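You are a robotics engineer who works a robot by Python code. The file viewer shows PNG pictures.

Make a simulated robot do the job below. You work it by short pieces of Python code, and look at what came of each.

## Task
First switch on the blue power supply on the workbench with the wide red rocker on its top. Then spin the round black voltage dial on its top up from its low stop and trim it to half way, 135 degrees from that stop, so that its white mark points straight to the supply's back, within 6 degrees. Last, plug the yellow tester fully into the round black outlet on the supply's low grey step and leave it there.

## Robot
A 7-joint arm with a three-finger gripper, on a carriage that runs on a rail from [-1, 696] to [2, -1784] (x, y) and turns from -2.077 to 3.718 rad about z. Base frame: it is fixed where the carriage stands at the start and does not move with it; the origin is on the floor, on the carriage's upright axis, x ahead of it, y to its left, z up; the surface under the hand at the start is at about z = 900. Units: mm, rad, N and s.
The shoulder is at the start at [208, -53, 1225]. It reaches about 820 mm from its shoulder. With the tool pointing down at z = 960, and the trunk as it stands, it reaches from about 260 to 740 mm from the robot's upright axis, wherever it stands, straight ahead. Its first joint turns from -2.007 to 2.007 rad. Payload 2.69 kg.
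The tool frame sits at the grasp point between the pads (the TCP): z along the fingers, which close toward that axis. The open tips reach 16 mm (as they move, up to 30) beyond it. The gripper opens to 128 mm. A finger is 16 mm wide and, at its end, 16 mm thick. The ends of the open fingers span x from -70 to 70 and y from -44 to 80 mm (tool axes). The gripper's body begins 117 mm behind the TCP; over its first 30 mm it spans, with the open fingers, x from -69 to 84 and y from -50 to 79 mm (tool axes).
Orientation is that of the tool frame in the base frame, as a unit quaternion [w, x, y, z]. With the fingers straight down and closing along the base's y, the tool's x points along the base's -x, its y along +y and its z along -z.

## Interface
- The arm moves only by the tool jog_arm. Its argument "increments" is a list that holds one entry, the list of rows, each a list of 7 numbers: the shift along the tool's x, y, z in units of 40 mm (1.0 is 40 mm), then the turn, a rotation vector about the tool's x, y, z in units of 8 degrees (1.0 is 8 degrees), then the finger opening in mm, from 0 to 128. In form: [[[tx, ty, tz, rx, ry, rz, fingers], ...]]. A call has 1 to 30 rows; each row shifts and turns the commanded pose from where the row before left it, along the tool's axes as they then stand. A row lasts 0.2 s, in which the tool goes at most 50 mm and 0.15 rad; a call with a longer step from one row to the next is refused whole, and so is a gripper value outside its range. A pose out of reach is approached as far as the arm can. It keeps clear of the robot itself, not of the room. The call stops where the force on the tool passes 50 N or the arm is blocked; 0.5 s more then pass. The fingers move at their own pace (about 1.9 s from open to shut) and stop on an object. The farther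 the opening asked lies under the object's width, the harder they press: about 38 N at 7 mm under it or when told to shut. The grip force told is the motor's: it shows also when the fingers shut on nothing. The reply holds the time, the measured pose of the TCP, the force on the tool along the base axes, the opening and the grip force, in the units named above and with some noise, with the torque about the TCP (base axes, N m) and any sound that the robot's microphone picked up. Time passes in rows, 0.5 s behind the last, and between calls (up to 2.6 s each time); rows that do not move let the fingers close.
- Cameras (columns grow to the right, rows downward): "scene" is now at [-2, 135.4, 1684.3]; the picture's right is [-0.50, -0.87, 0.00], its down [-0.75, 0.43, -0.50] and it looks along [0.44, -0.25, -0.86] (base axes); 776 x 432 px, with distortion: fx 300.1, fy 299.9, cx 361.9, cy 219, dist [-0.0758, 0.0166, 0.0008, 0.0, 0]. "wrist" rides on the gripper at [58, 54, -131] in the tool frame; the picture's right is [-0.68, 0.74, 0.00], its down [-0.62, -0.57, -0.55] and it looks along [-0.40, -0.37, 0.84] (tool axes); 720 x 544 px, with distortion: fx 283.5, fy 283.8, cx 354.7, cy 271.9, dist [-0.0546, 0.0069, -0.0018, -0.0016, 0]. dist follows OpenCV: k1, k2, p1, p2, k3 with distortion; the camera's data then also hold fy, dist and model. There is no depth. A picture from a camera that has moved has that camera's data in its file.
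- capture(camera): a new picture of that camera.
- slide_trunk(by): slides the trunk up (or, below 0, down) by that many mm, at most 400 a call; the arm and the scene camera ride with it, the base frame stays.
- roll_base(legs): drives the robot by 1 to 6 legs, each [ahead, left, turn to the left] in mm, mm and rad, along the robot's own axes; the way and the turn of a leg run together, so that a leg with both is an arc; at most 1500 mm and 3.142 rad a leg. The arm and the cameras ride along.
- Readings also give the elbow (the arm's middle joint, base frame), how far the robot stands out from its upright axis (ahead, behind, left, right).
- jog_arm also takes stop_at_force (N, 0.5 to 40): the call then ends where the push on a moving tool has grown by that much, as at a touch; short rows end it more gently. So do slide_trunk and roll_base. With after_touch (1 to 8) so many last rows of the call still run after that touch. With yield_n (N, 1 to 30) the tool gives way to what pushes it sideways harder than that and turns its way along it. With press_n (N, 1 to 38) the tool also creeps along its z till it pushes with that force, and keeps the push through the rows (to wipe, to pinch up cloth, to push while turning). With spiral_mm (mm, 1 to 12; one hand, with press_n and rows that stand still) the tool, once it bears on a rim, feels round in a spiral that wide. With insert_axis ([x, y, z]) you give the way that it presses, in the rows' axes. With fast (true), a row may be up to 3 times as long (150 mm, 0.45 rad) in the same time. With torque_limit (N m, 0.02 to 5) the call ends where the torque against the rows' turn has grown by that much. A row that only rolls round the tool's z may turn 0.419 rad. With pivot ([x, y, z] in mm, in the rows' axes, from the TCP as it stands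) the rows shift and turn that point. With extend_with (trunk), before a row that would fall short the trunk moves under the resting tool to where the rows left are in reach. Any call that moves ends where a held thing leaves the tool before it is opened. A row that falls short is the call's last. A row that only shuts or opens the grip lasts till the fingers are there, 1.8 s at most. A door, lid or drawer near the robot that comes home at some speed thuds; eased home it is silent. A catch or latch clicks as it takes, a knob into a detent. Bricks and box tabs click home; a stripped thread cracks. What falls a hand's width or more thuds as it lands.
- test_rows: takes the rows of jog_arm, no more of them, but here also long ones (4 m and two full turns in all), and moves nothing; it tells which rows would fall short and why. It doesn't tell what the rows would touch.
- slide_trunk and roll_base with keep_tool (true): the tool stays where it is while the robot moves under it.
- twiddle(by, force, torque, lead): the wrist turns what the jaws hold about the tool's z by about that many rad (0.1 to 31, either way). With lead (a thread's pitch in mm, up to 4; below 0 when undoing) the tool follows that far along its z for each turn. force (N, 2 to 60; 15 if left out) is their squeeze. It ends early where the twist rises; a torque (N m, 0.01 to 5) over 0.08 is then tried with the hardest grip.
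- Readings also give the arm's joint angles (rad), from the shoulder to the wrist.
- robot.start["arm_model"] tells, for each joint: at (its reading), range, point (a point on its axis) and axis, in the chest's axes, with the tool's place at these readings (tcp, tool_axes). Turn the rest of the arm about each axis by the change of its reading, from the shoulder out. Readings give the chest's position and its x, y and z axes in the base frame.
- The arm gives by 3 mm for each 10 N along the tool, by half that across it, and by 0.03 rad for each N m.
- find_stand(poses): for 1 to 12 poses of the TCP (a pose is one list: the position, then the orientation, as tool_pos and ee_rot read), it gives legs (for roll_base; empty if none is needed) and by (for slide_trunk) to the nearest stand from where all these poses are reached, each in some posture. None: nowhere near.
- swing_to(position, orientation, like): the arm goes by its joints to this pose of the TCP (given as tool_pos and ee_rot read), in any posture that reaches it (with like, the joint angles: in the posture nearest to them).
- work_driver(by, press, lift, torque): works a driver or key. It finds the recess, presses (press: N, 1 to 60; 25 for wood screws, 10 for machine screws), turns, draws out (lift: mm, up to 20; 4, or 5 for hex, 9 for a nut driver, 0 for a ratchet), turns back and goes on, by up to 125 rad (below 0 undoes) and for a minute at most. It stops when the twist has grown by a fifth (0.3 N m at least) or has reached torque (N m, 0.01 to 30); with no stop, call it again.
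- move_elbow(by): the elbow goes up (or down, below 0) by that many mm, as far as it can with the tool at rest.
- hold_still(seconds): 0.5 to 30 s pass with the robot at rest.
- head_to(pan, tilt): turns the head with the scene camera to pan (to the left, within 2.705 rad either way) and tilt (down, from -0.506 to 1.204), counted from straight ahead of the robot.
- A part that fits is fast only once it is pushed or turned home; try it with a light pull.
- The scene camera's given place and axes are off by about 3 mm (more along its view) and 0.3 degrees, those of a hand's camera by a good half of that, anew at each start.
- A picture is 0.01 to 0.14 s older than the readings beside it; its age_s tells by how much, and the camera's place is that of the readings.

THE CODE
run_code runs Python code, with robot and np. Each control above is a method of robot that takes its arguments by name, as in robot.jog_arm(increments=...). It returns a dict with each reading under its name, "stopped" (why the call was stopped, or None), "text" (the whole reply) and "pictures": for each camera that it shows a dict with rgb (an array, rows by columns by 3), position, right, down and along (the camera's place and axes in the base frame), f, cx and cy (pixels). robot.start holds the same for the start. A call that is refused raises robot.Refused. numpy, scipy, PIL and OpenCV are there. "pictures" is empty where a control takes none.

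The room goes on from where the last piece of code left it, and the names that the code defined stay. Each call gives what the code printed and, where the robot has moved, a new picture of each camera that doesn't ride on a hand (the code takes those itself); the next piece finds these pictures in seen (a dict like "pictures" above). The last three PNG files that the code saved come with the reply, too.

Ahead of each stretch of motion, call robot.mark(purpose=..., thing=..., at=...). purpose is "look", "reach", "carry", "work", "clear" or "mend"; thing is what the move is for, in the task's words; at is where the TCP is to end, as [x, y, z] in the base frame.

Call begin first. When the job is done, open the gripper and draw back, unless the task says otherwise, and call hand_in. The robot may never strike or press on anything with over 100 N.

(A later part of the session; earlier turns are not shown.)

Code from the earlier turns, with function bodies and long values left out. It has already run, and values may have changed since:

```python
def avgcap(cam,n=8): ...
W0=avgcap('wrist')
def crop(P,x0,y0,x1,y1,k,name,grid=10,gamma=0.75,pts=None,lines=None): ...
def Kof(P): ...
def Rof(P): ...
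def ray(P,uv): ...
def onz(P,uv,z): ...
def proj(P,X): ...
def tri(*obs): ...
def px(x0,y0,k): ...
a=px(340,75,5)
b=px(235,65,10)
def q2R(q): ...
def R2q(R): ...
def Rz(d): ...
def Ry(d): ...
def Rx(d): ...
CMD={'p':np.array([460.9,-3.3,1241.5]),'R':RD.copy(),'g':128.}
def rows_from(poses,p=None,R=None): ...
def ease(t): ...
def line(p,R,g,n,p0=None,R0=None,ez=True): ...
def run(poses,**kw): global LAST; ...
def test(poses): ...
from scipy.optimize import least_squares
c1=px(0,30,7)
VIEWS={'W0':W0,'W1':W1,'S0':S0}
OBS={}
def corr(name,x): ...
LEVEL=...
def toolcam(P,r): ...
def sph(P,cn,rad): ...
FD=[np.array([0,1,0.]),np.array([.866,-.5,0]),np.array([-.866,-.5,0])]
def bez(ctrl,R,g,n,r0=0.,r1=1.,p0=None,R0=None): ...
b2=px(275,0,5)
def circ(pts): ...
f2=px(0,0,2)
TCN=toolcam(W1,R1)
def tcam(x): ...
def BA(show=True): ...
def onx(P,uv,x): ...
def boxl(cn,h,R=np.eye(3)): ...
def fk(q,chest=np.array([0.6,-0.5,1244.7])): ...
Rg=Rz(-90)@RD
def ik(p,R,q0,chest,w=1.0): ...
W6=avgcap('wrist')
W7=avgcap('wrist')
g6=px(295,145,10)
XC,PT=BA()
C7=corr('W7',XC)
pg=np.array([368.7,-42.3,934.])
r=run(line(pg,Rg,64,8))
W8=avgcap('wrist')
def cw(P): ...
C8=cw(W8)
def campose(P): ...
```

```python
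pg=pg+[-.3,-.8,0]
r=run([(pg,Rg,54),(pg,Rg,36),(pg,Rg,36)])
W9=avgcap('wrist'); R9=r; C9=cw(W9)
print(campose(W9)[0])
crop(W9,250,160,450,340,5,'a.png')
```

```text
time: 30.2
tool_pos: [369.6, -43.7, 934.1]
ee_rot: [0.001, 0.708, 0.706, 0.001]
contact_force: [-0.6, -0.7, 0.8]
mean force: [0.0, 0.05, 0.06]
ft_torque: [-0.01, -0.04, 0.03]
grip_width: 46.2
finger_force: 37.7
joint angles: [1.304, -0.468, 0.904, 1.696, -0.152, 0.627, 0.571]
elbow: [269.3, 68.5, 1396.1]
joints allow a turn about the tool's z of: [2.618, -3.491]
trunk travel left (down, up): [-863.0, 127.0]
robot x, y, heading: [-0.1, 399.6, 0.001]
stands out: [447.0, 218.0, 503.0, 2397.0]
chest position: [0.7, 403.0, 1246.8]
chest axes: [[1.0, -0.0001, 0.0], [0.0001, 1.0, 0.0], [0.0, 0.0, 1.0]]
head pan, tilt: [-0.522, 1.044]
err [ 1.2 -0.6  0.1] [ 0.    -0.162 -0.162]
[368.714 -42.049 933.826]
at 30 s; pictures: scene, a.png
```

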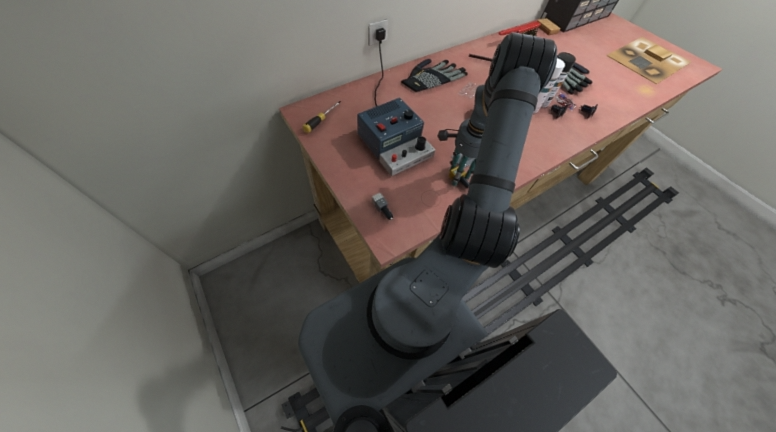

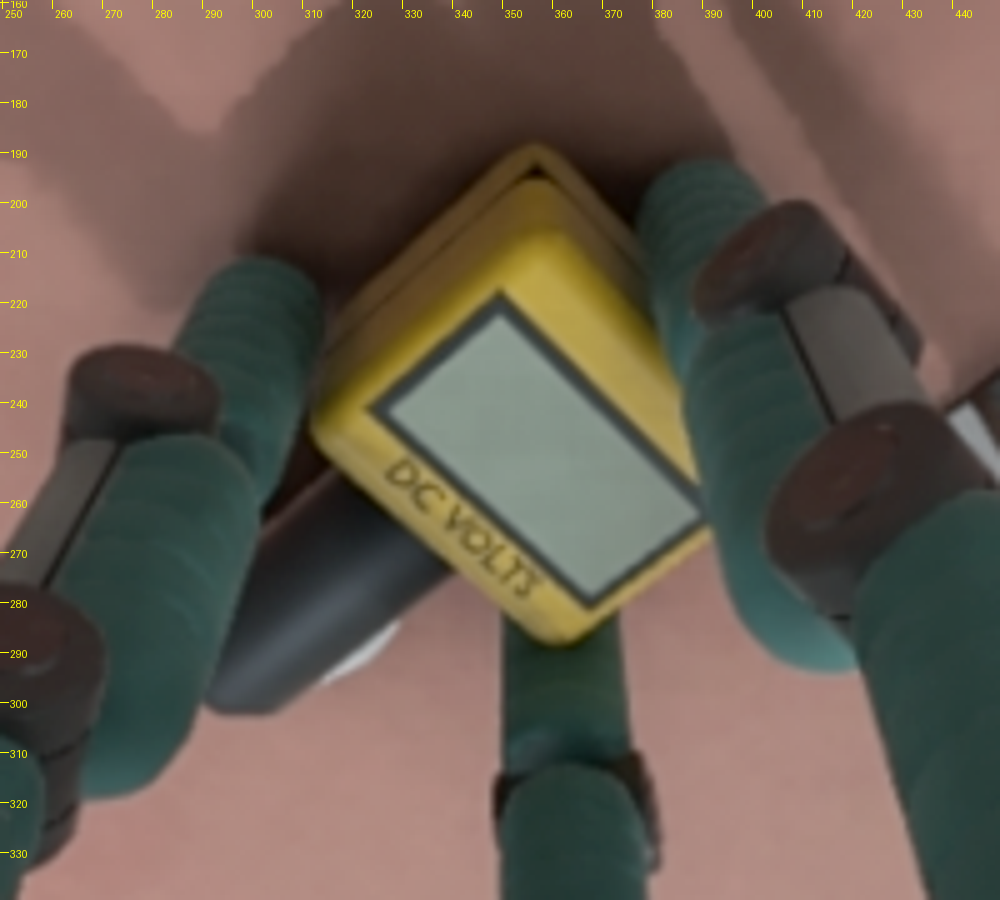

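```python
Ri=Ry(-90)@Rg
OUT=np.array([518.6-.6,8.3+1.5,975.3])
ph=OUT+[-17.5,0,56+18]
P=bez([pg+[0,0,110],[375,10,1070],[470,10,1085],ph],Ri,36,22,r0=.14,r1=.95)
HS=[]
for f in FD:
    for rr,zz,ra in [(31,22,8),(31,8,8),(38,-5,14),(45,-20,14),(56,-38,14),(55,-70,14),(50,-100,14)]: HS.append((f*rr+[0,0,zz],ra))
HS+=[(np.array([0,0,-165.]),62),(np.array([0,0,-220.]),50),(np.array([0,0,-280.]),55),(np.array([58,54,-140.]),30),(np.array([0,-46,17.5]),10),(np.array([0,5,17.5]),28)]
OB={'plate':([411,-262,900],[416,-85,1018]),'body':([561,-32,900],[701,146,1019]),'step':([483,-32,900],[561,146,960]),'outlet':([502,-8,900],[535,26,976]),'table':([265,-1500,800],[900,330,901])}
def clear(P):
    for n,(lo,hi) in OB.items():
        ds=[min(np.linalg.norm(np.maximum(0,np.maximum(lo-(p+R@c_),(p+R@c_)-hi)))-ra for c_,ra in HS) for p,R,_ in P]; print(n,np.round(ds).astype(int).tolist())
clear(P); test(P)
rw=np.array(rows_from(P)); print(np.linalg.norm(rw[:,:3],axis=1).max()*40,np.linalg.norm(rw[:,3:6],axis=1).max()*8)
q=np.array(r['joint angles']); ch=np.array(r['chest position'])
for p_,R_,_ in P[1::2]:
    q,e_=ik(p_,R_,q,ch); print(p_.round(0),q.round(2),fk(q,ch)[2][[3,5]].round(0).tolist())
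```

```text
plate [28, 28, 29, 29, 30, 31, 33, 36, 40, 42, 45, 49, 52, 49, 44, 42, 42, 37, 35, 35, 35, 35]
body [120, 123, 123, 123, 123, 126, 131, 135, 132, 124, 117, 105, 92, 80, 68, 58, 49, 41, 36, 31, 29, 28]
step [47, 49, 53, 60, 67, 73, 75, 79, 80, 80, 80, 79, 78, 65, 54, 47, 44, 41, 38, 36, 34, 33]
outlet [71, 71, 72, 75, 82, 88, 91, 89, 89, 85, 81, 76, 72, 67, 51, 39, 30, 25, 22, 20, 18, 17]
table [-10, -4, 6, 19, 34, 50, 66, 82, 94, 100, 105, 107, 109, 109, 107, 106, 103, 100, 97, 91, 87, 86]
every row is in reach
16.296992805771865 7.893501101734895
[368. -43. 943.] [ 1.3  -0.46  0.88  1.71 -0.17  0.64  0.57] [[266.0, 71.0, 1402.0], [368.0, -43.0, 1223.0]]
[369. -41. 966.] [ 1.29 -0.45  0.81  1.73 -0.16  0.69  0.54] [[259.0, 78.0, 1418.0], [366.0, -41.0, 1246.0]]
[371. -36. 996.] [ 1.35 -0.49  0.7   1.81 -0.02  0.66  0.43] [[234.0, 89.0, 1443.0], [343.0, -36.0, 1275.0]]
[ 378.  -25. 1026.] [ 1.5  -0.63  0.6   1.92  0.32  0.56  0.16] [[195.0, 100.0, 1464.0], [302.0, -25.0, 1295.0]]
[ 394.  -13. 1049.] [ 1.83 -0.98  0.6   1.93  0.89  0.52 -0.31] [[148.0, 108.0, 1464.0], [256.0, -13.0, 1293.0]]
[ 417.   -1. 1063.] [ 1.95 -1.08  0.65  2.03  1.56  0.68 -1.07] [[132.0, 103.0, 1454.0], [219.0, -1.0, 1261.0]]
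[ 445.    6. 1068.] [ 1.95 -1.05  0.8   2.1   1.82  1.07 -1.61] [[145.0, 77.0, 1423.0], [201.0, 6.0, 1206.0]]
[ 471.    9. 1066.] [ 1.95 -1.06  1.01  2.04  1.8   1.47 -1.92] [[166.0, 53.0, 1370.0], [201.0, 9.0, 1142.0]]
[ 489.   10. 1059.] [ 1.95 -1.08  1.2   1.91  1.73  1.74 -2.08] [[182.0, 43.0, 1318.0], [210.0, 10.0, 1087.0]]
[ 498.   10. 1052.] [ 1.95 -1.1   1.31  1.8   1.69  1.87 -2.14] [[190.0, 42.0, 1287.0], [218.0, 10.0, 1055.0]]
[ 500.   10. 1049.] [ 1.94 -1.09  1.33  1.78  1.69  1.89 -2.15] [[193.0, 41.0, 1281.0], [221.0, 10.0, 1049.0]]
at 30 s; pictures: scene
```

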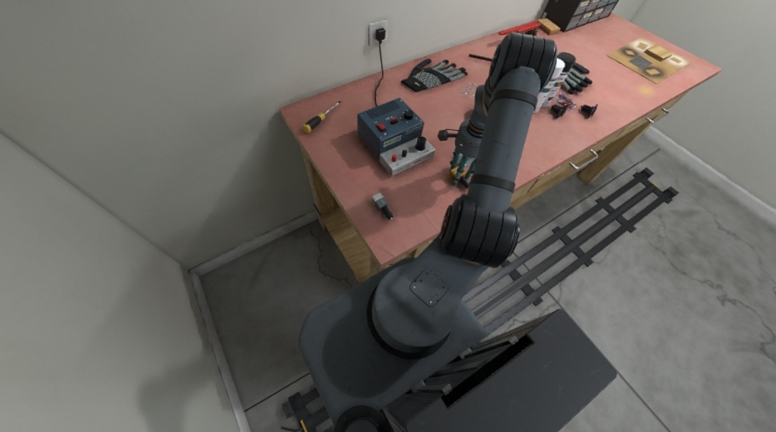

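```python
P=bez([pg+[0,0,110],[375,10,1070],[470,10,1085],ph],Ri,36,25,r0=.14,r1=.95)
robot.mark(purpose='carry',thing='yellow tester',at=ph.tolist())
r=run(P)
W10=avgcap('wrist'); R10=r; C10=cw(W10); S10=avgcap('scene')
print(campose(W10))
crop(W10,0,0,720,544,2,'b.png',grid=50,pts=proj(C10,[PT[k] for k in PT if k[0] in 'sob' and k[:2] not in('se','br')]))
crop(W10,250,160,450,340,5,'a.png')
crop(S10,370,90,470,190,10,'c.png')
```

```text
time: 36.7
tool_pos: [502.4, 9.1, 1049.1]
ee_rot: [0.5, 0.5, 0.499, 0.501]
contact_force: [0.9, 0.5, -1.5]
ft_torque: [-0.03, 0.01, -0.01]
grip_width: 46.2
finger_force: 37.5
joint angles: [0.716, 0.703, 1.314, 1.946, 1.091, 1.937, -2.314]
elbow: [221.3, 15.5, 1286.9]
joints allow a turn about the tool's z of: [5.411, -1.92]
trunk travel left (down, up): [-863.0, 127.0]
robot x, y, heading: [-0.1, 399.6, 0.001]
stands out: [533.0, 219.0, 503.0, 2397.0]
chest position: [0.8, 402.9, 1246.9]
chest axes: [[1.0, -0.0001, 0.0], [0.0001, 1.0, 0.0001], [0.0, -0.0001, 1.0]]
head pan, tilt: [-0.522, 1.044]
err [ 1.9 -0.7 -0.2] [ 0.115 -0.115  0.   ]
(array([ 503.434,    9.772, 1048.261]), array([[ 0.   ,  0.001,  1.   ],
       [ 1.   , -0.002, -0.   ],
       [ 0.002,  1.   , -0.001]]))
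at 37 s; pictures: scene, b.png, a.png, c.png
```

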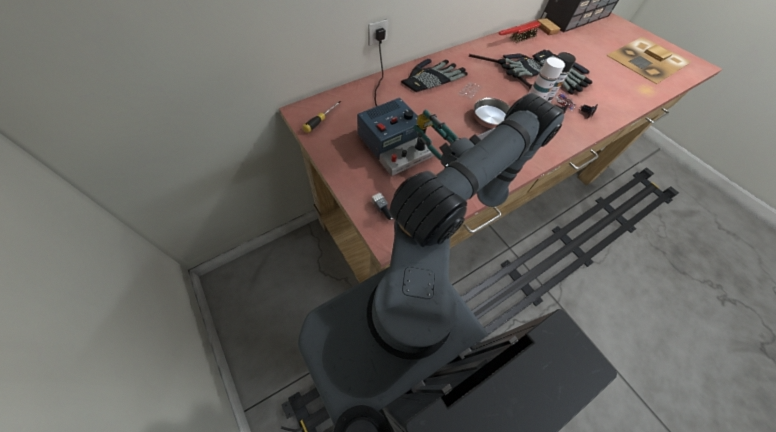

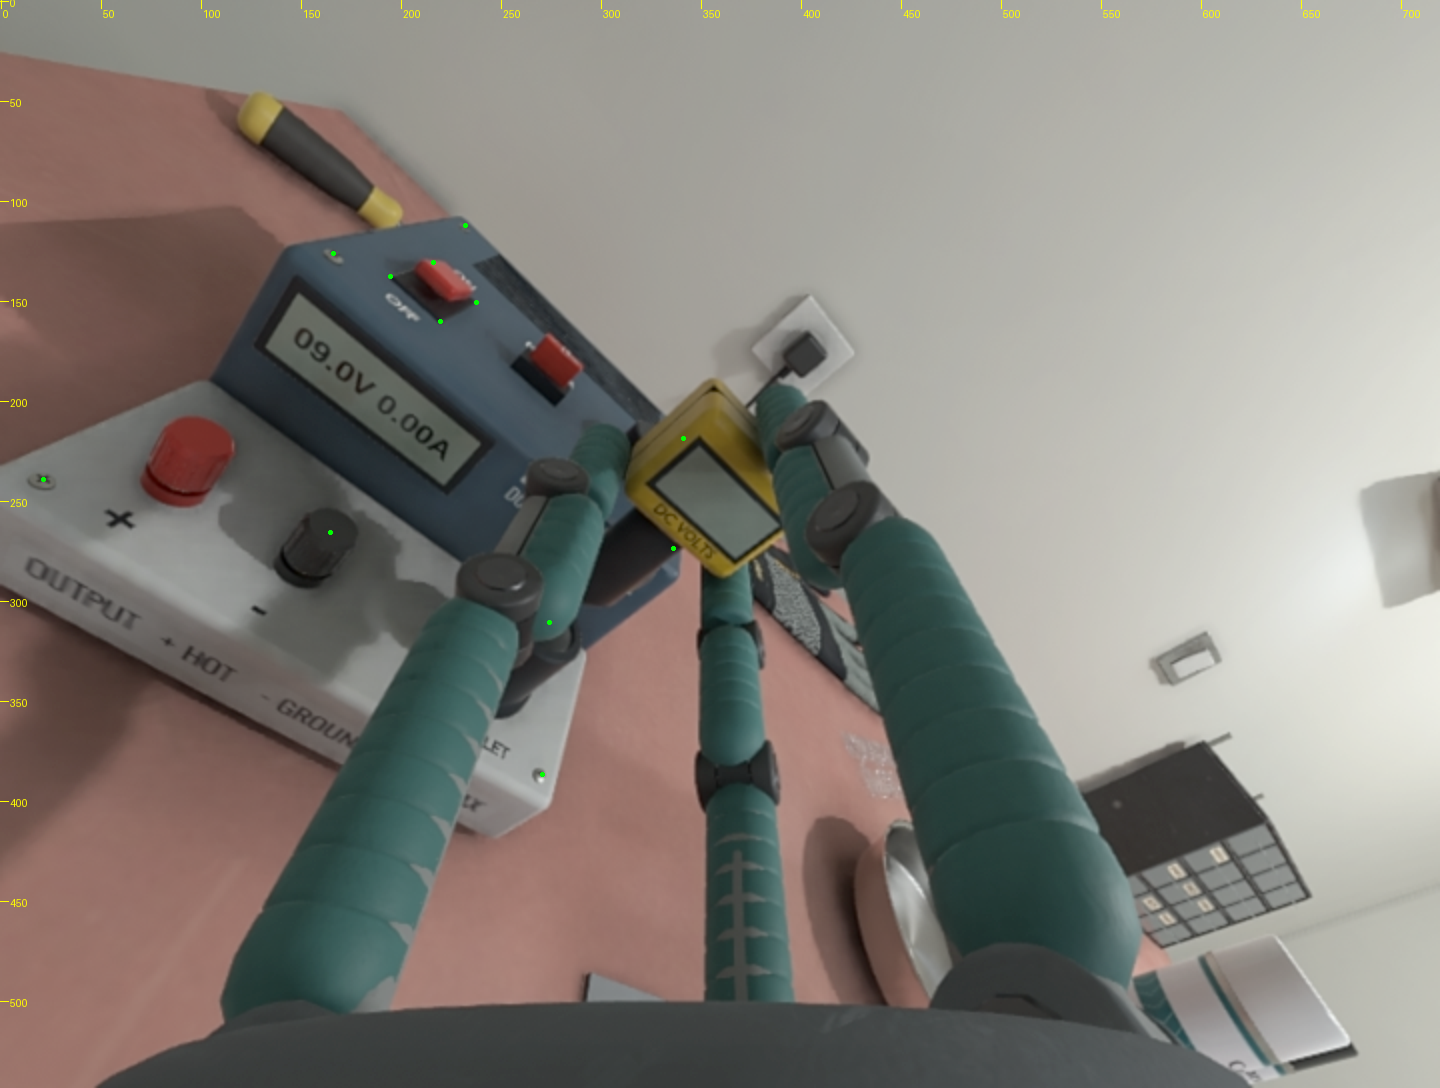

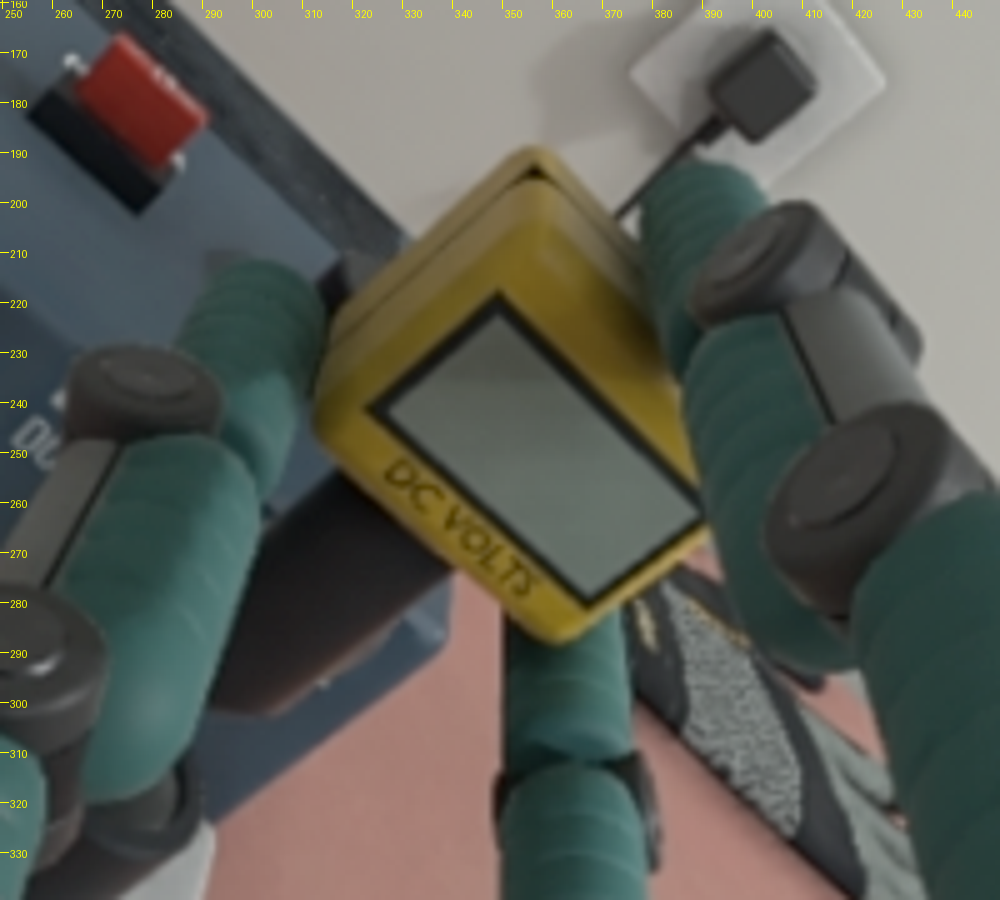

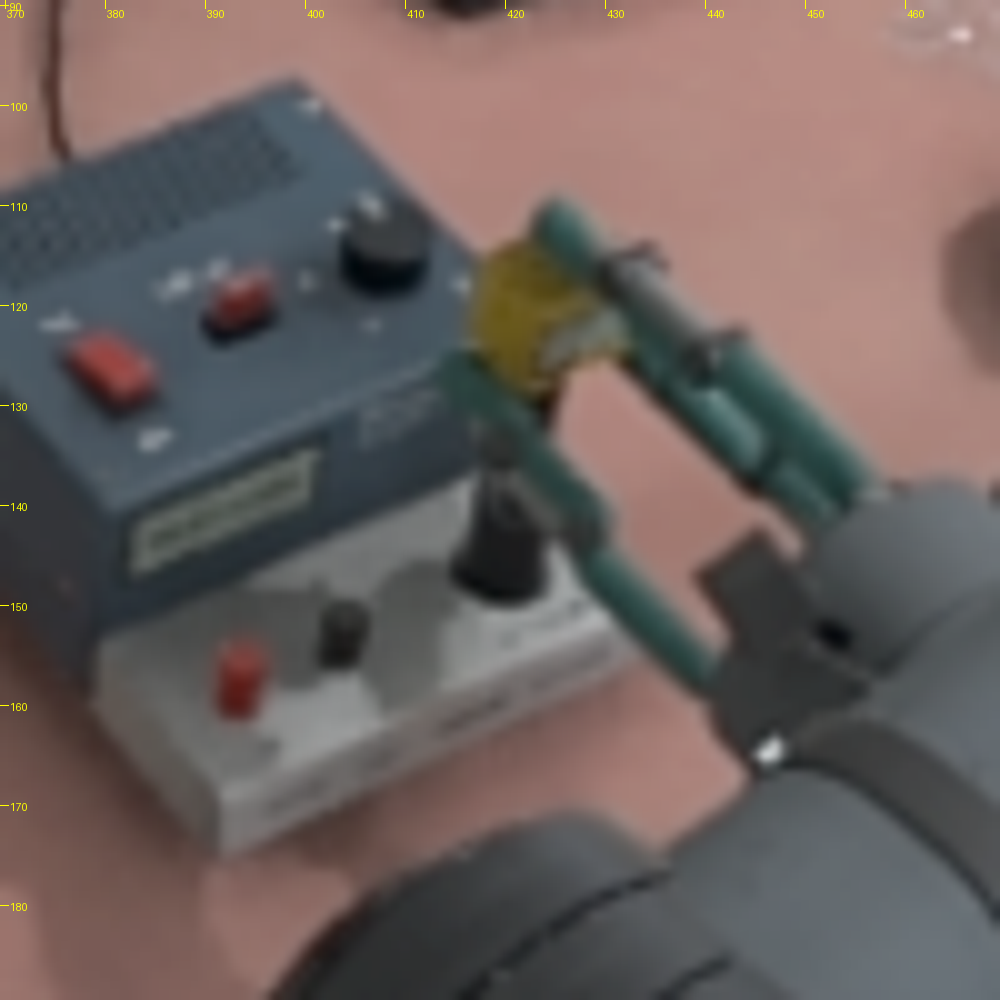

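```python
h9=px(250,160,5)
VIEWS['W8']=W8; VIEWS['W10']=W10
for k,uv in {'d1':(370,418),'d2':(497,307),'d3':(709,521),'d4':(585,612),'seamL':(533,172),'seamR':(775,429)}.items(): OBS[k]['W8']=h9(*uv)
for k,uv in {'step screw L':(42,479),'step screw R':(540,774.5),'plus':(120,519),'minus':(258.5,610),'screw top FL':(333,256),'bz0':(390,277),'bz3':(440,321.5),'screw top BL':(465,226)}.items(): OBS[k]['W10']=f2(*uv)
XC,PT=BA()
C10=corr('W10',XC); C8=corr('W8',XC)
# tester points in camera frame from W8, then rigid shift at closing
keys=['d1','d2','d3','d4','seamL']
uv10=np.array([h9(372,410),h9(500,299),h9(712,514),h9(588,605),h9(536,164)])
Xt=np.array([PT[k] for k in keys]); cen=Xt[:4].mean(0)
f=lambda x:(proj(C8,(Xt-cen)@Rz(x[2]).T+cen+[x[0],x[1],0])-uv10).ravel()
s_=least_squares(f,[0,0,0]); print(s_.x,s_.fun)
zc=(PT['seamL'][2]+PT['seamR'][2])/2
def to10(X): return ((np.atleast_2d(X)+[s_.x[0],s_.x[1],0]-C8['position'])@Rof(C8))@Rof(C10).T+C10['position']
ax=to10([[cen[0],cen[1],zc],[PT['tip'][0],cen[1],zc]]); print('axis',ax,'outlet',PT['outlet'])
C2=corr('W2',XC); zo=PT['outlet'][2]
oc=circ([onz(C2,b2(*p),zo) for p in [(224,385),(460,395),(335,253),(348,532)]]); oi=circ([onz(C2,b2(*p),zo) for p in [(256,388),(427,398),(337,293),(346,493)]]); print(oc,oi)
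t=np.linspace(0,2*np.pi,50)
ring=lambda c_,r_,z:np.c_[c_[0]+r_*np.cos(t),c_[1]+r_*np.sin(t),z+0*t]
crop(W10,235,235,360,370,8,'a.png',gamma=.5,lines=[proj(C10,ring(oc[0],oc[1],zo)),proj(C10,ring(oi[0],oi[1],zo))]+[proj(C10,ring(ax[1],10,ax[1][2]+dz)) for dz in (12,28,44)])
crop(W8,270,235,360,325,10,'b.png',gamma=.5,lines=[proj(C8,np.c_[x_+0*t,cen[1]+10*np.cos(t),zc+10*np.sin(t)]) for x_ in (324,340,356)])
```

```text
cam [ 2.31   0.991 -0.27  -0.003 -0.017  0.023  0.644  0.276 -3.588  0.063  0.186  0.175] rms 0.7815246434652016
[[ 0.18   0.398  0.416 -0.007  0.036 -0.015]
 [ 0.435 -0.047  0.113  0.007  0.016  0.002]
 [-0.039 -0.007  0.031  0.002  0.006  0.006]
 [-0.723  0.057 -0.544  0.009 -0.01   0.004]
 [-0.853  0.186  0.055 -0.012 -0.024  0.005]
 [ 0.003  0.917 -0.217  0.017 -0.024  0.018]
 [ 0.224 -1.427  0.038 -0.011  0.025  0.012]
 [ 0.643 -0.486 -0.218  0.002  0.014  0.002]
 [-0.194 -0.084  0.255  0.006 -0.002 -0.023]]
screw top BR [ 690.6  -22.4 1000.3]
screw top FR [ 572.3  -22.3 1000.3]
step screw R [491.3 -22.9 940.8]
step screw L [491.4 134.9 940.8]
plus [494.2 117.8 939.9]
minus [492.3  78.  940. ]
dial [ 606.8    4.1 1017.9]
mark [ 600.6   11.  1018.3]
outlet [518.5   8.6 975.4]
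red [513.2 118.4 959.2]
black [513.3  78.2 959. ]
tip [312.5 -43.9 920.1]
d1 [365.6 -26.8 932.1]
d2 [383.8 -26.8 931.9]
d3 [383.7 -60.9 932.1]
d4 [365.5 -60.8 932.1]
screw top FL [ 572.3  134.1 1000.5]
screw top BL [ 690.5  133.9 1000.4]
rBL [ 622.3  119.8 1012.2]
rBR [ 623.5  102.8 1010. ]
rFR [ 593.7  102.8 1002.7]
rFL [ 593.6  119.2 1005. ]
br1 [392.6 -86.4 902. ]
bz0 [589.7 121.8 999.9]
bz1 [627.  121.7 999.9]
bz2 [627.3 100.3 999.7]
bz3 [589.8 100.3 999.6]
br2 [455.  -86.2 901.7]
seamL [392.5 -22.8 916.5]
seamR [392.6 -64.7 916.6]
[ 0.803  0.481 -0.027] [ 0.208 -0.024 -0.118 -0.078  0.022 -0.002 -0.065  0.193 -0.046 -0.058]
axis [[ 520.101    8.897 1054.471]
 [ 519.884    8.861  992.308]] outlet [518.523   8.556 975.374]
(array([519.119,   8.497]), np.float64(15.38414927625487)) (array([518.882,   8.468]), np.float64(11.081734188248783))
at 37 s; pictures: a.png, b.png
```

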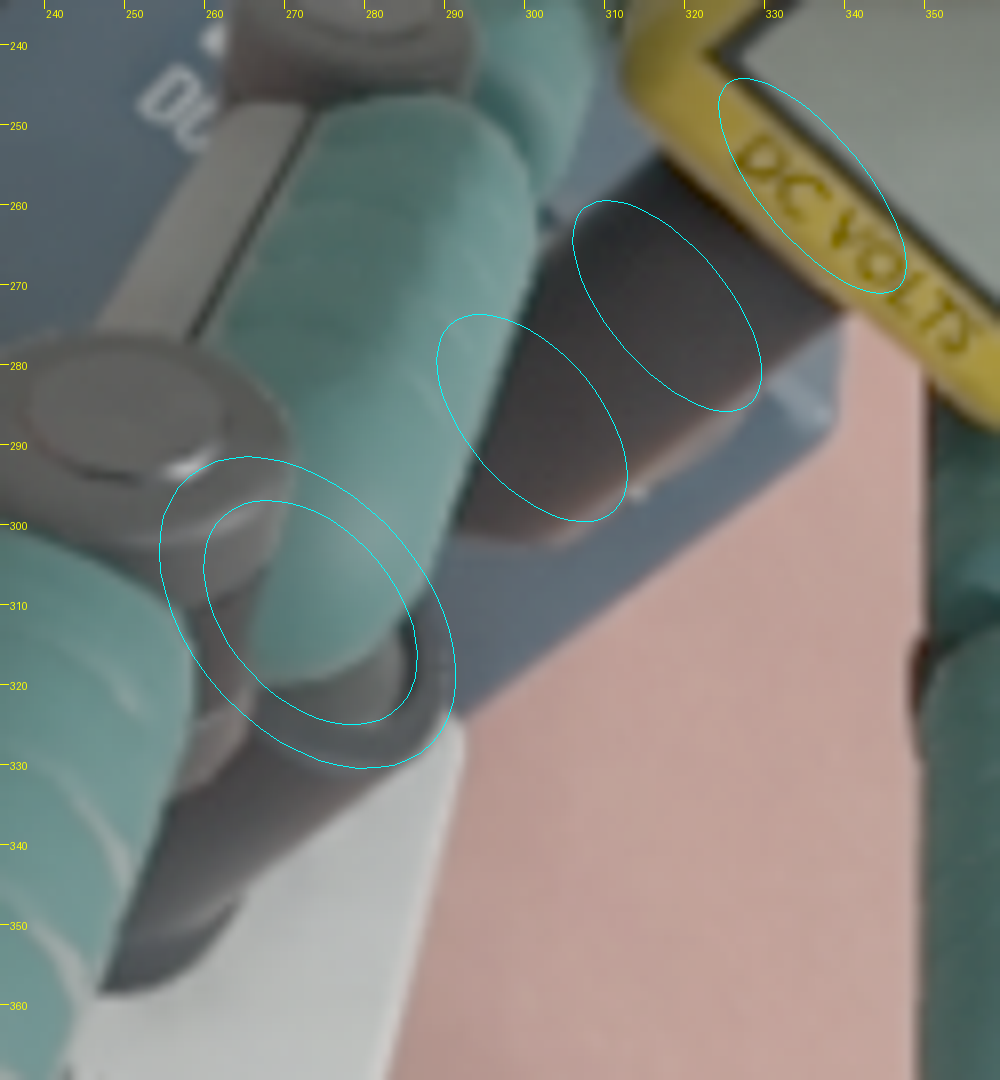

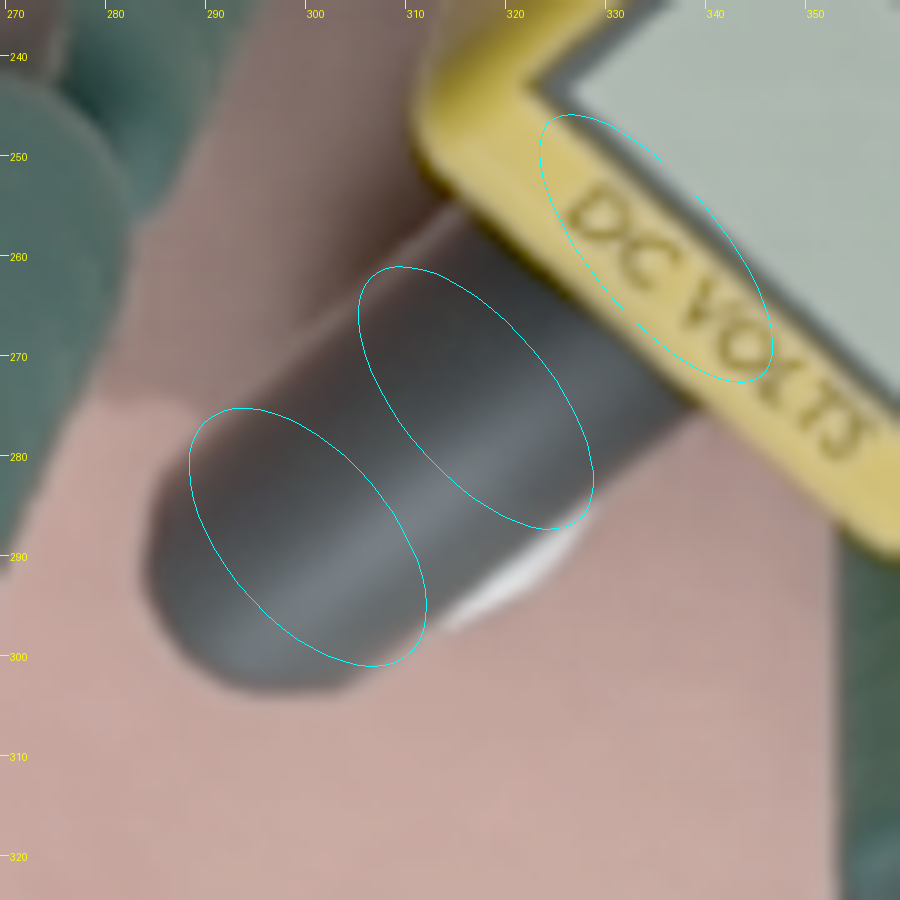

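```python
tgt=CMD['p']+[-1.4,-0.2,-28]
robot.mark(purpose='work',thing='yellow tester into the round black outlet',at=[501,9.5,995])
P=line(tgt+[0,0,18],Ri,36,3,ez=False); P+=line(tgt,Ri,36,7,p0=P[-1][0],ez=False)
r=run(P,stop_at_force=8)
W11=avgcap('wrist'); print(campose(W11))
crop(W11,235,180,420,370,5,'a.png',gamma=.5)
```

```text
time: 39.0
tool_pos: [500.4, 8.7, 1020.3]
ee_rot: [0.5, 0.5, 0.499, 0.501]
contact_force: [-0.6, 0.5, 0.1]
ft_torque: [-0.08, -0.01, -0.01]
grip_width: 46.2
finger_force: 38.0
joint angles: [0.724, 0.698, 1.414, 1.862, 1.086, 1.941, -2.33]
elbow: [219.5, 11.7, 1256.3]
joints allow a turn about the tool's z of: [5.411, -1.92]
trunk travel left (down, up): [-863.0, 127.0]
robot x, y, heading: [-0.1, 399.6, 0.001]
stands out: [531.0, 219.0, 503.0, 2397.0]
chest position: [0.8, 403.0, 1246.9]
chest axes: [[1.0, -0.0001, -0.0001], [0.0001, 1.0, 0.0001], [0.0001, -0.0001, 1.0]]
head pan, tilt: [-0.522, 1.044]
err [ 1.3 -0.9 -1. ] [ 0.115 -0.115  0.   ]
(array([ 500.509,    9.963, 1020.976]), array([[-0.001, -0.001,  1.   ],
       [ 1.   , -0.003,  0.001],
       [ 0.003,  1.   ,  0.001]]))
at 39 s; pictures: scene, a.png
```

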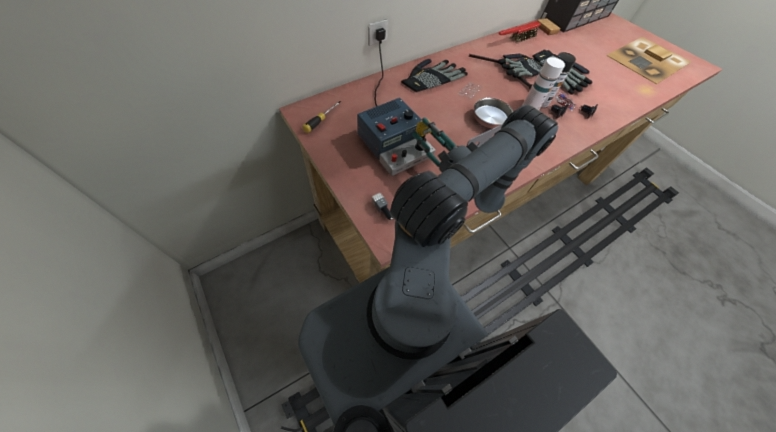

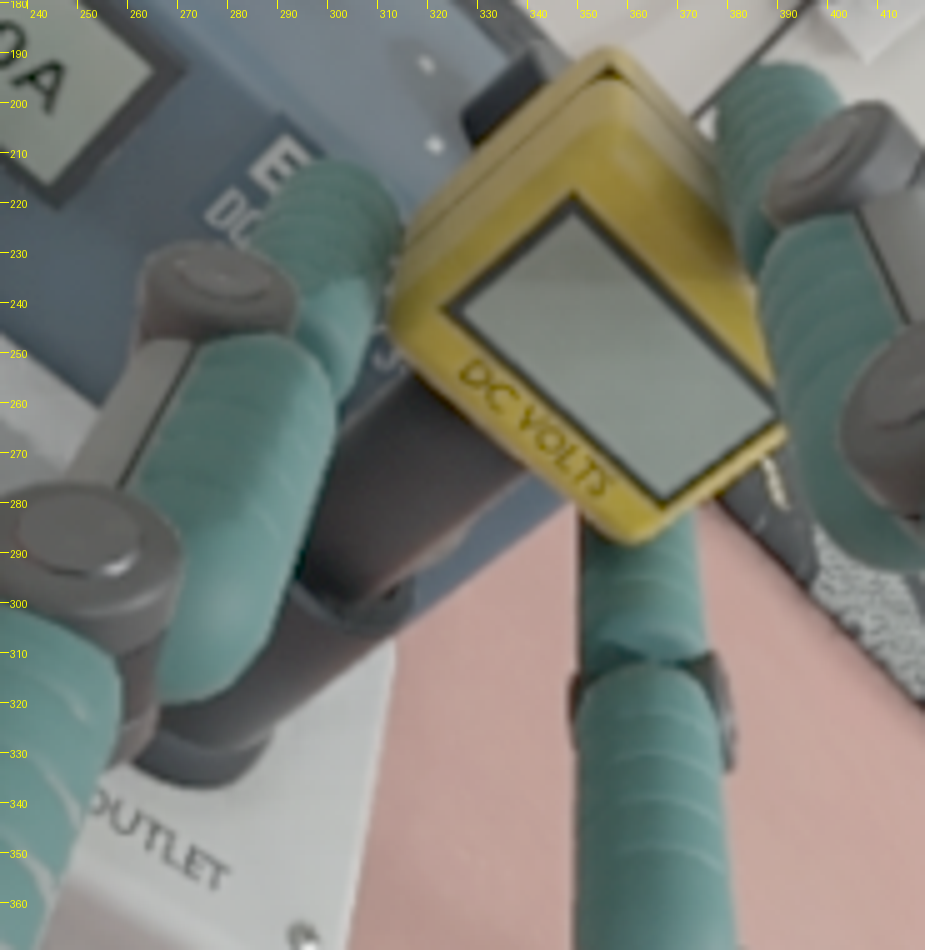

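```python
tgt=CMD['p']+[0.6,0,-38]; XY=tgt[:2].copy()
P=line(tgt+[0,0,35],Ri,36,1,ez=False); P+=line(tgt,Ri,36,22,p0=P[-1][0],ez=False)
r=run(P,stop_at_force=28)
W12=avgcap('wrist'); print(campose(W12))
crop(W12,235,180,420,370,5,'a.png',gamma=.5)
crop(W12,0,0,720,544,2,'b.png',grid=50)
```

```text
time: 43.5
tool_pos: [499.7, 9.4, 998.3]
ee_rot: [0.503, 0.499, 0.494, 0.504]
contact_force: [-2.4, 3.3, 6.5]
ft_torque: [0.08, 0.0, 0.08]
grip_width: 46.2
finger_force: 37.8
joint angles: [0.73, 0.691, 1.501, 1.775, 1.079, 1.96, -2.335]
elbow: [223.2, 12.4, 1230.0]
joints allow a turn about the tool's z of: [5.411, -1.745]
trunk travel left (down, up): [-863.0, 127.0]
robot x, y, heading: [-0.1, 399.6, 0.001]
stands out: [530.0, 219.0, 503.0, 2397.0]
chest position: [-0.9, 403.5, 1247.0]
chest axes: [[1.0, -0.0001, 0.0009], [0.0001, 1.0, -0.0008], [-0.0009, 0.0008, 1.0]]
head pan, tilt: [-0.522, 1.044]
stopped in row 20: the force on the tool changed by as much as was asked; the commanded pose now lies on the row's line, as far along as the tool got
err [-0.  -0.2 15. ] [ 0.344 -0.802 -0.229]
(array([500.316,   8.021, 998.822]), array([[ 0.   , -0.014,  1.   ],
       [ 1.   , -0.006, -0.   ],
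       [ 0.006,  1.   ,  0.014]]))
at 44 s; pictures: scene, a.png, b.png
```

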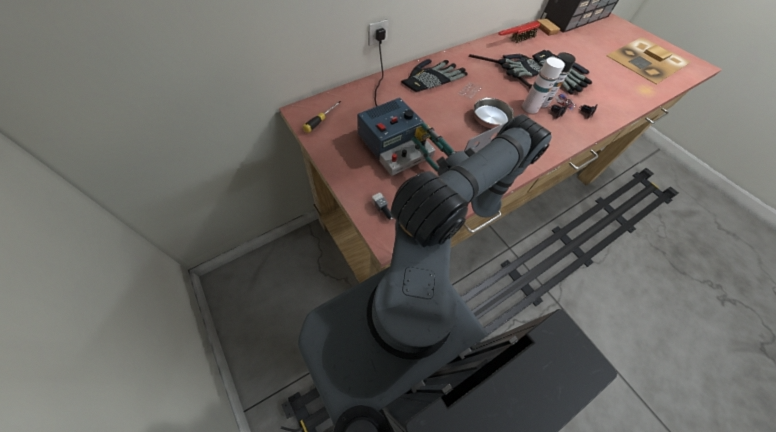

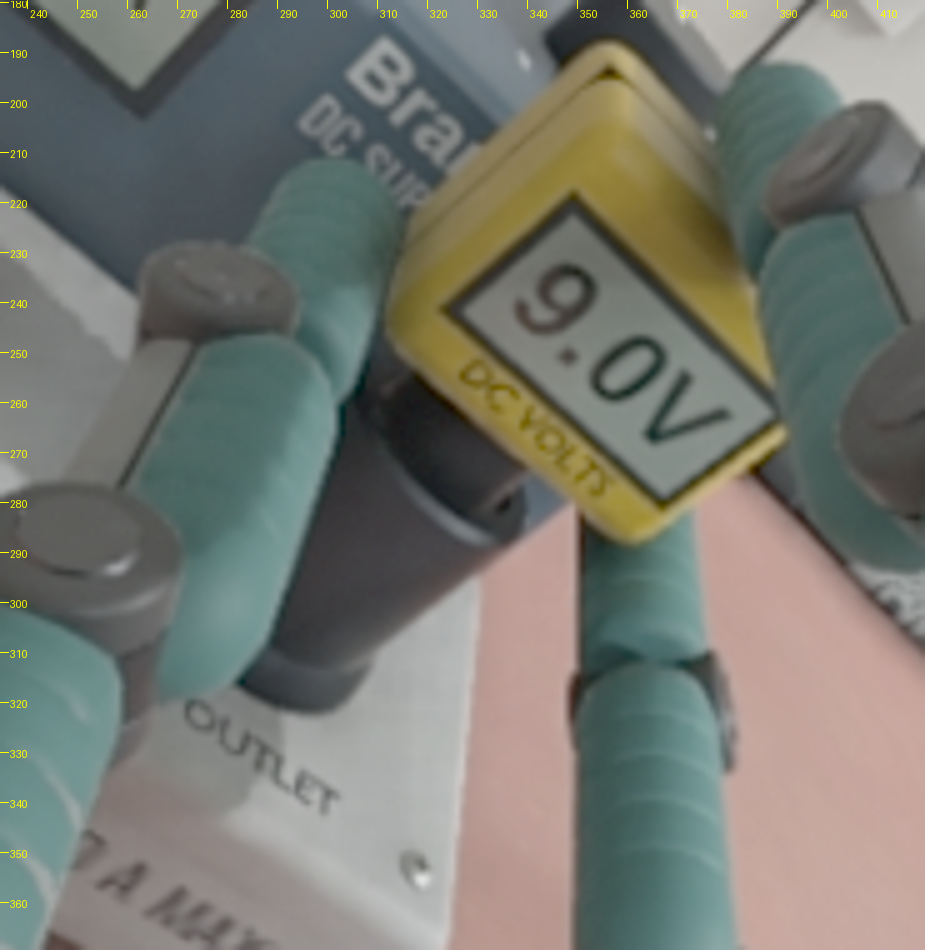

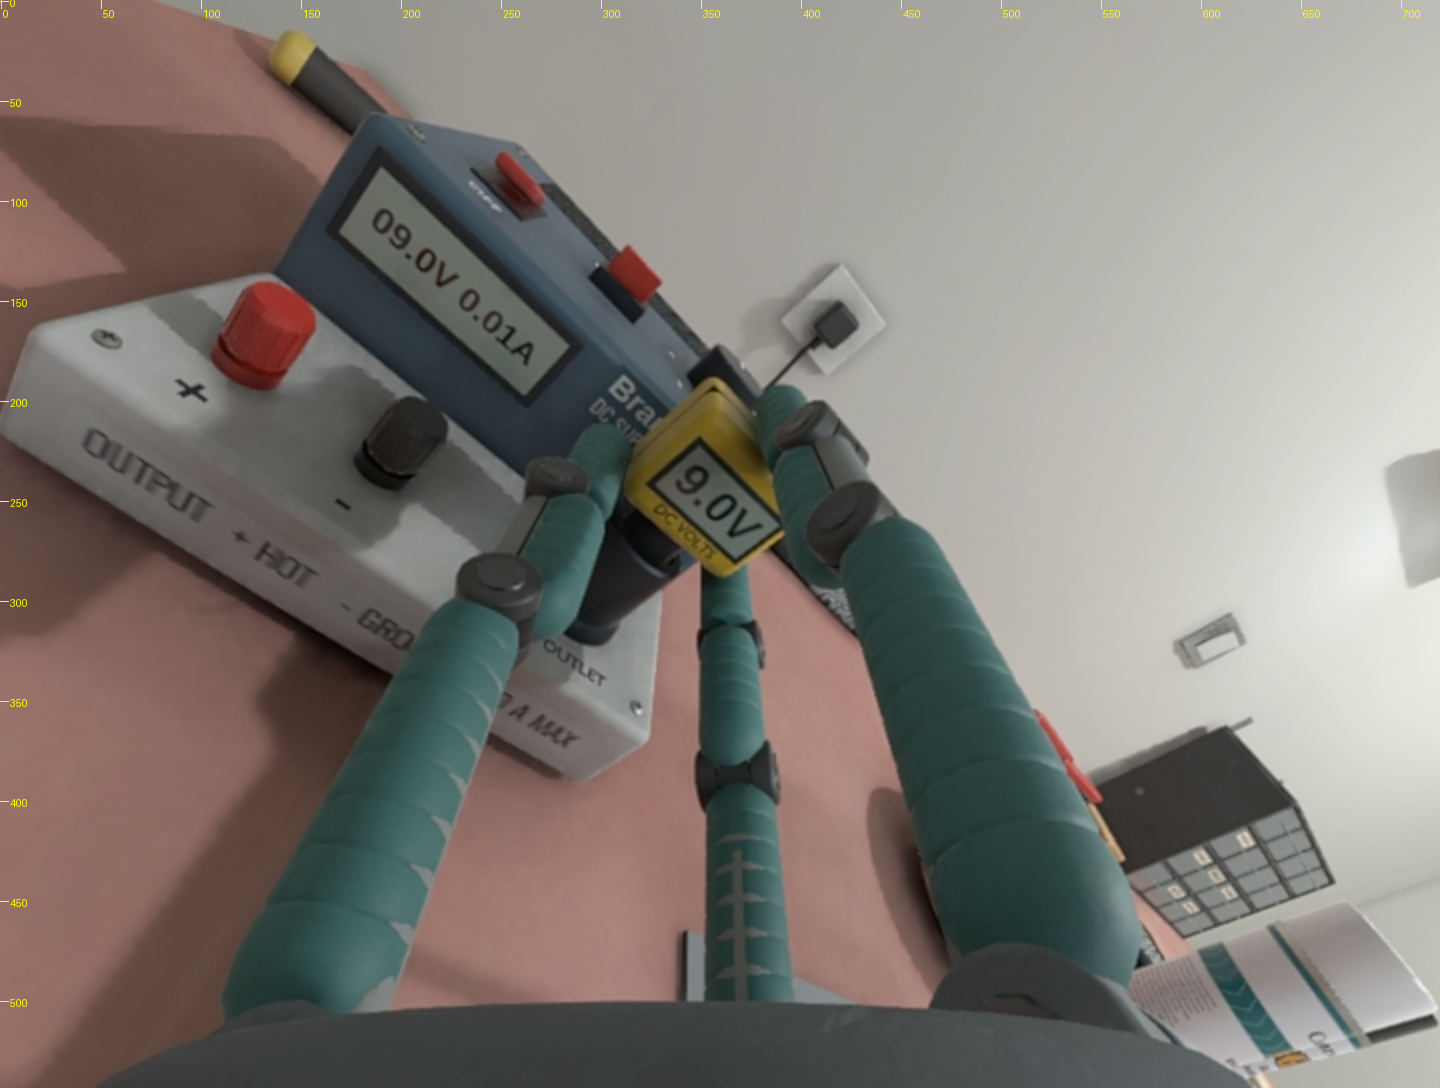

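```python
R12=r
C0=corr('W0',XC); C1=corr('W1',XC)
print('contact',tri((C0,a(224,515)),(C2,b2(346,400))))
print('pin tip',onz(C0,b(213,218),zc),'barrel end',onz(C0,b(238,238),zc),'head front',onz(C0,b(462,462),927))
C12=cw(W12)
ks={'step screw L':(107,338),'step screw R':(636,707),'plus':(192,391),'minus':(343,504.5),'screw top FL':(416,131),'bz0':(470,168.5),'bz3':(523,221)}
f=lambda x:(proj(C12,np.array([PT[k] for k in ks])-x)-np.array([f2(*v) for v in ks.values()])).ravel()
s2=least_squares(f,[0,0,0]); print(s2.x,s2.fun); C12['position']=C12['position']+s2.x
def toC(X,C): return ((np.atleast_2d(X)+[s_.x[0],s_.x[1],0]-C8['position'])@Rof(C8))@Rof(C).T+C['position']
print(toC([[356.5,cen[1],zc],[onz(C0,b(238,238),zc)[0],cen[1],zc],[onz(C0,b(213,218),zc)[0],cen[1],zc]],C12))
crop(W12,265,235,365,335,10,'a.png',gamma=.5,lines=[proj(C12,ring(oc[0],oc[1],zo)),proj(C12,ring(oc[0],18,940)),proj(C12,ring(oc[0],18,943))])
crop(W0,365,158,405,198,20,'b.png',gamma=.5,pts=proj(C0,[[518.9,8.5,z] for z in (935,940,945,950)]))
```

```text
contact (array([518.489,   8.086, 945.091]), [0.04, 0.04])
pin tip [310.396 -44.735 916.569] barrel end [314.258 -44.131 916.569] head front [354.593 -40.737 927.   ]
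[0.295 1.672 0.175] [ 0.134 -0.451  1.063  0.032 -0.108 -0.038 -0.006  0.058  0.2    0.35  -0.253  0.055 -1.165  0.197]
[[517.578   8.928 987.054]
 [518.043   9.081 944.815]
 [518.085   9.095 940.953]]
at 44 s; pictures: a.png, b.png
```

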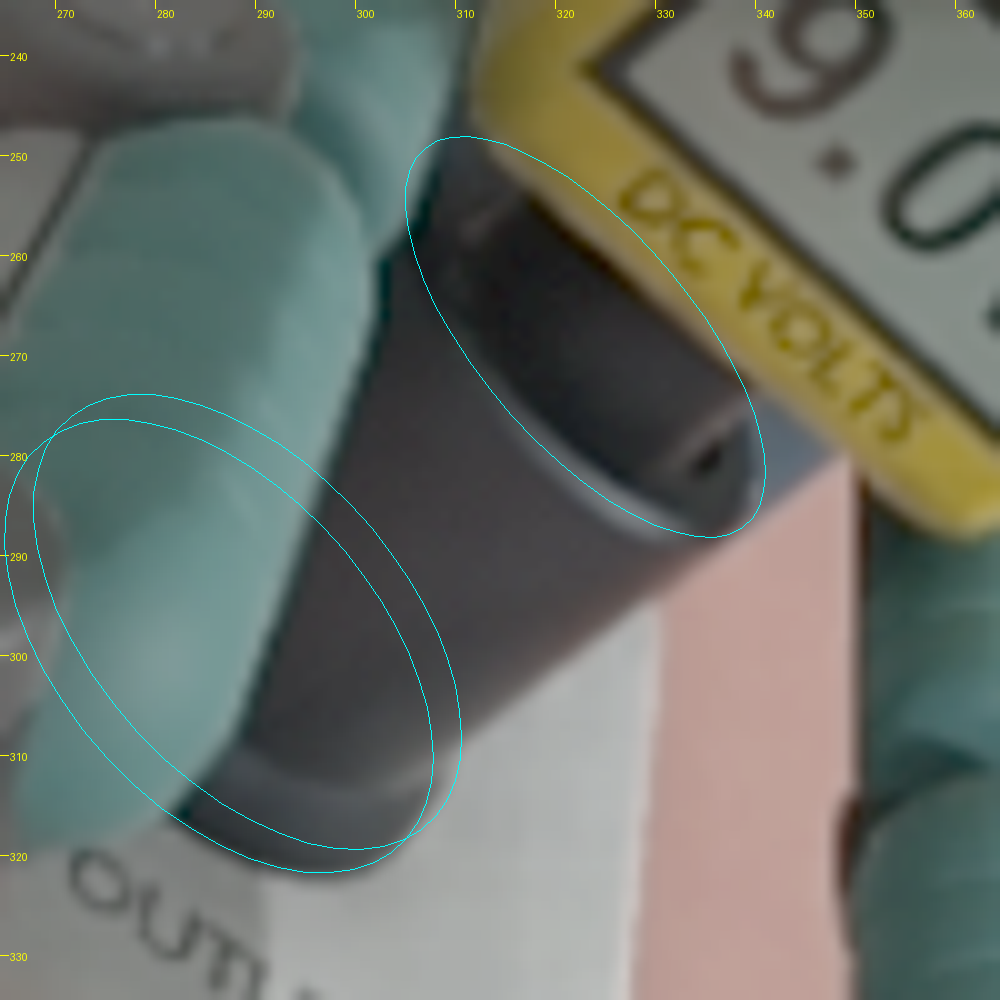

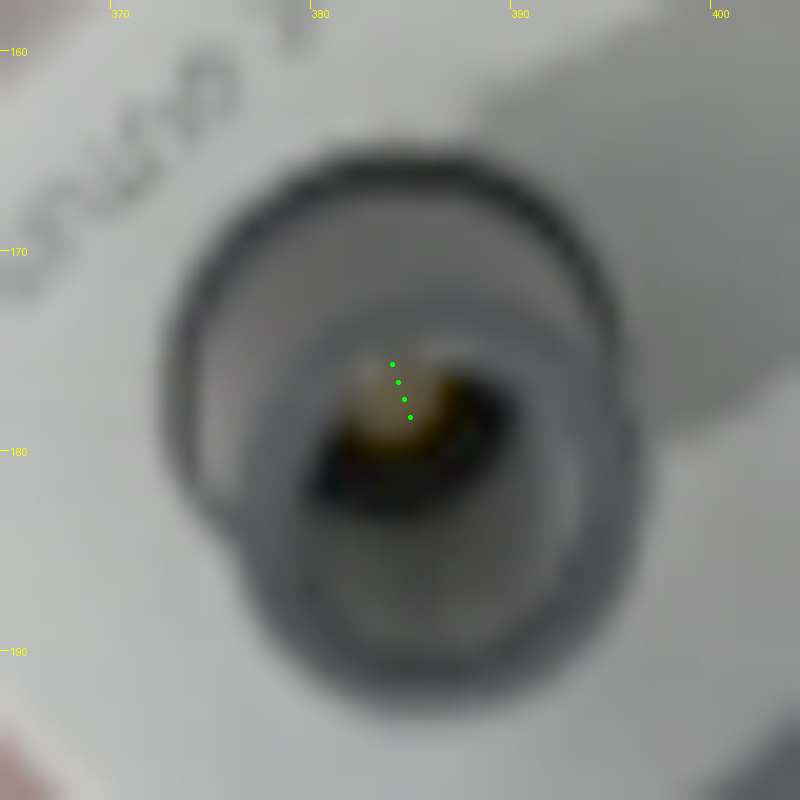

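```python
robot.mark(purpose='work',thing='yellow tester, light pull to check its hold',at=(CMD['p']+[0,0,1]).tolist())
p1=CMD['p']+[0,0,3.0]
P=line(p1,CMD['R'],36,4,ez=False)+[(p1,CMD['R'],36)]*2
r=run(P,stop_at_force=11)
W13=avgcap('wrist'); print(campose(W13))
C13=cw(W13)
crop(W13,265,235,365,335,10,'a.png',gamma=.5,lines=[proj(C12,ring(oc[0],oc[1],zo)),proj(C12,ring(oc[0],18,940))])
```

```text
time: 45.0
tool_pos: [500.2, 9.6, 998.6]
ee_rot: [0.5, 0.5, 0.498, 0.501]
contact_force: [-0.6, 0.2, -0.8]
mean force: [0.25, 0.47, 0.06]
ft_torque: [0.02, -0.01, 0.03]
grip_width: 46.2
finger_force: 37.7
joint angles: [0.726, 0.696, 1.487, 1.792, 1.087, 1.943, -2.334]
elbow: [219.5, 14.7, 1233.9]
joints allow a turn about the tool's z of: [5.411, -1.745]
trunk travel left (down, up): [-863.0, 127.0]
robot x, y, heading: [-0.1, 399.6, 0.001]
stands out: [531.0, 218.0, 503.0, 2397.0]
chest position: [0.7, 402.5, 1244.9]
chest axes: [[1.0, -0.0001, 0.0], [0.0001, 1.0, 0.0], [0.0, 0.0, 1.0]]
head pan, tilt: [-0.522, 1.044]
err [ 0.5  0.2 -2.7] [-0.172  0.63   0.173]
(array([499.617,  10.494, 999.885]), array([[ 0.001, -0.003,  1.   ],
       [ 1.   , -0.004, -0.001],
       [ 0.004,  1.   ,  0.003]]))
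at 45 s; pictures: scene, a.png
```

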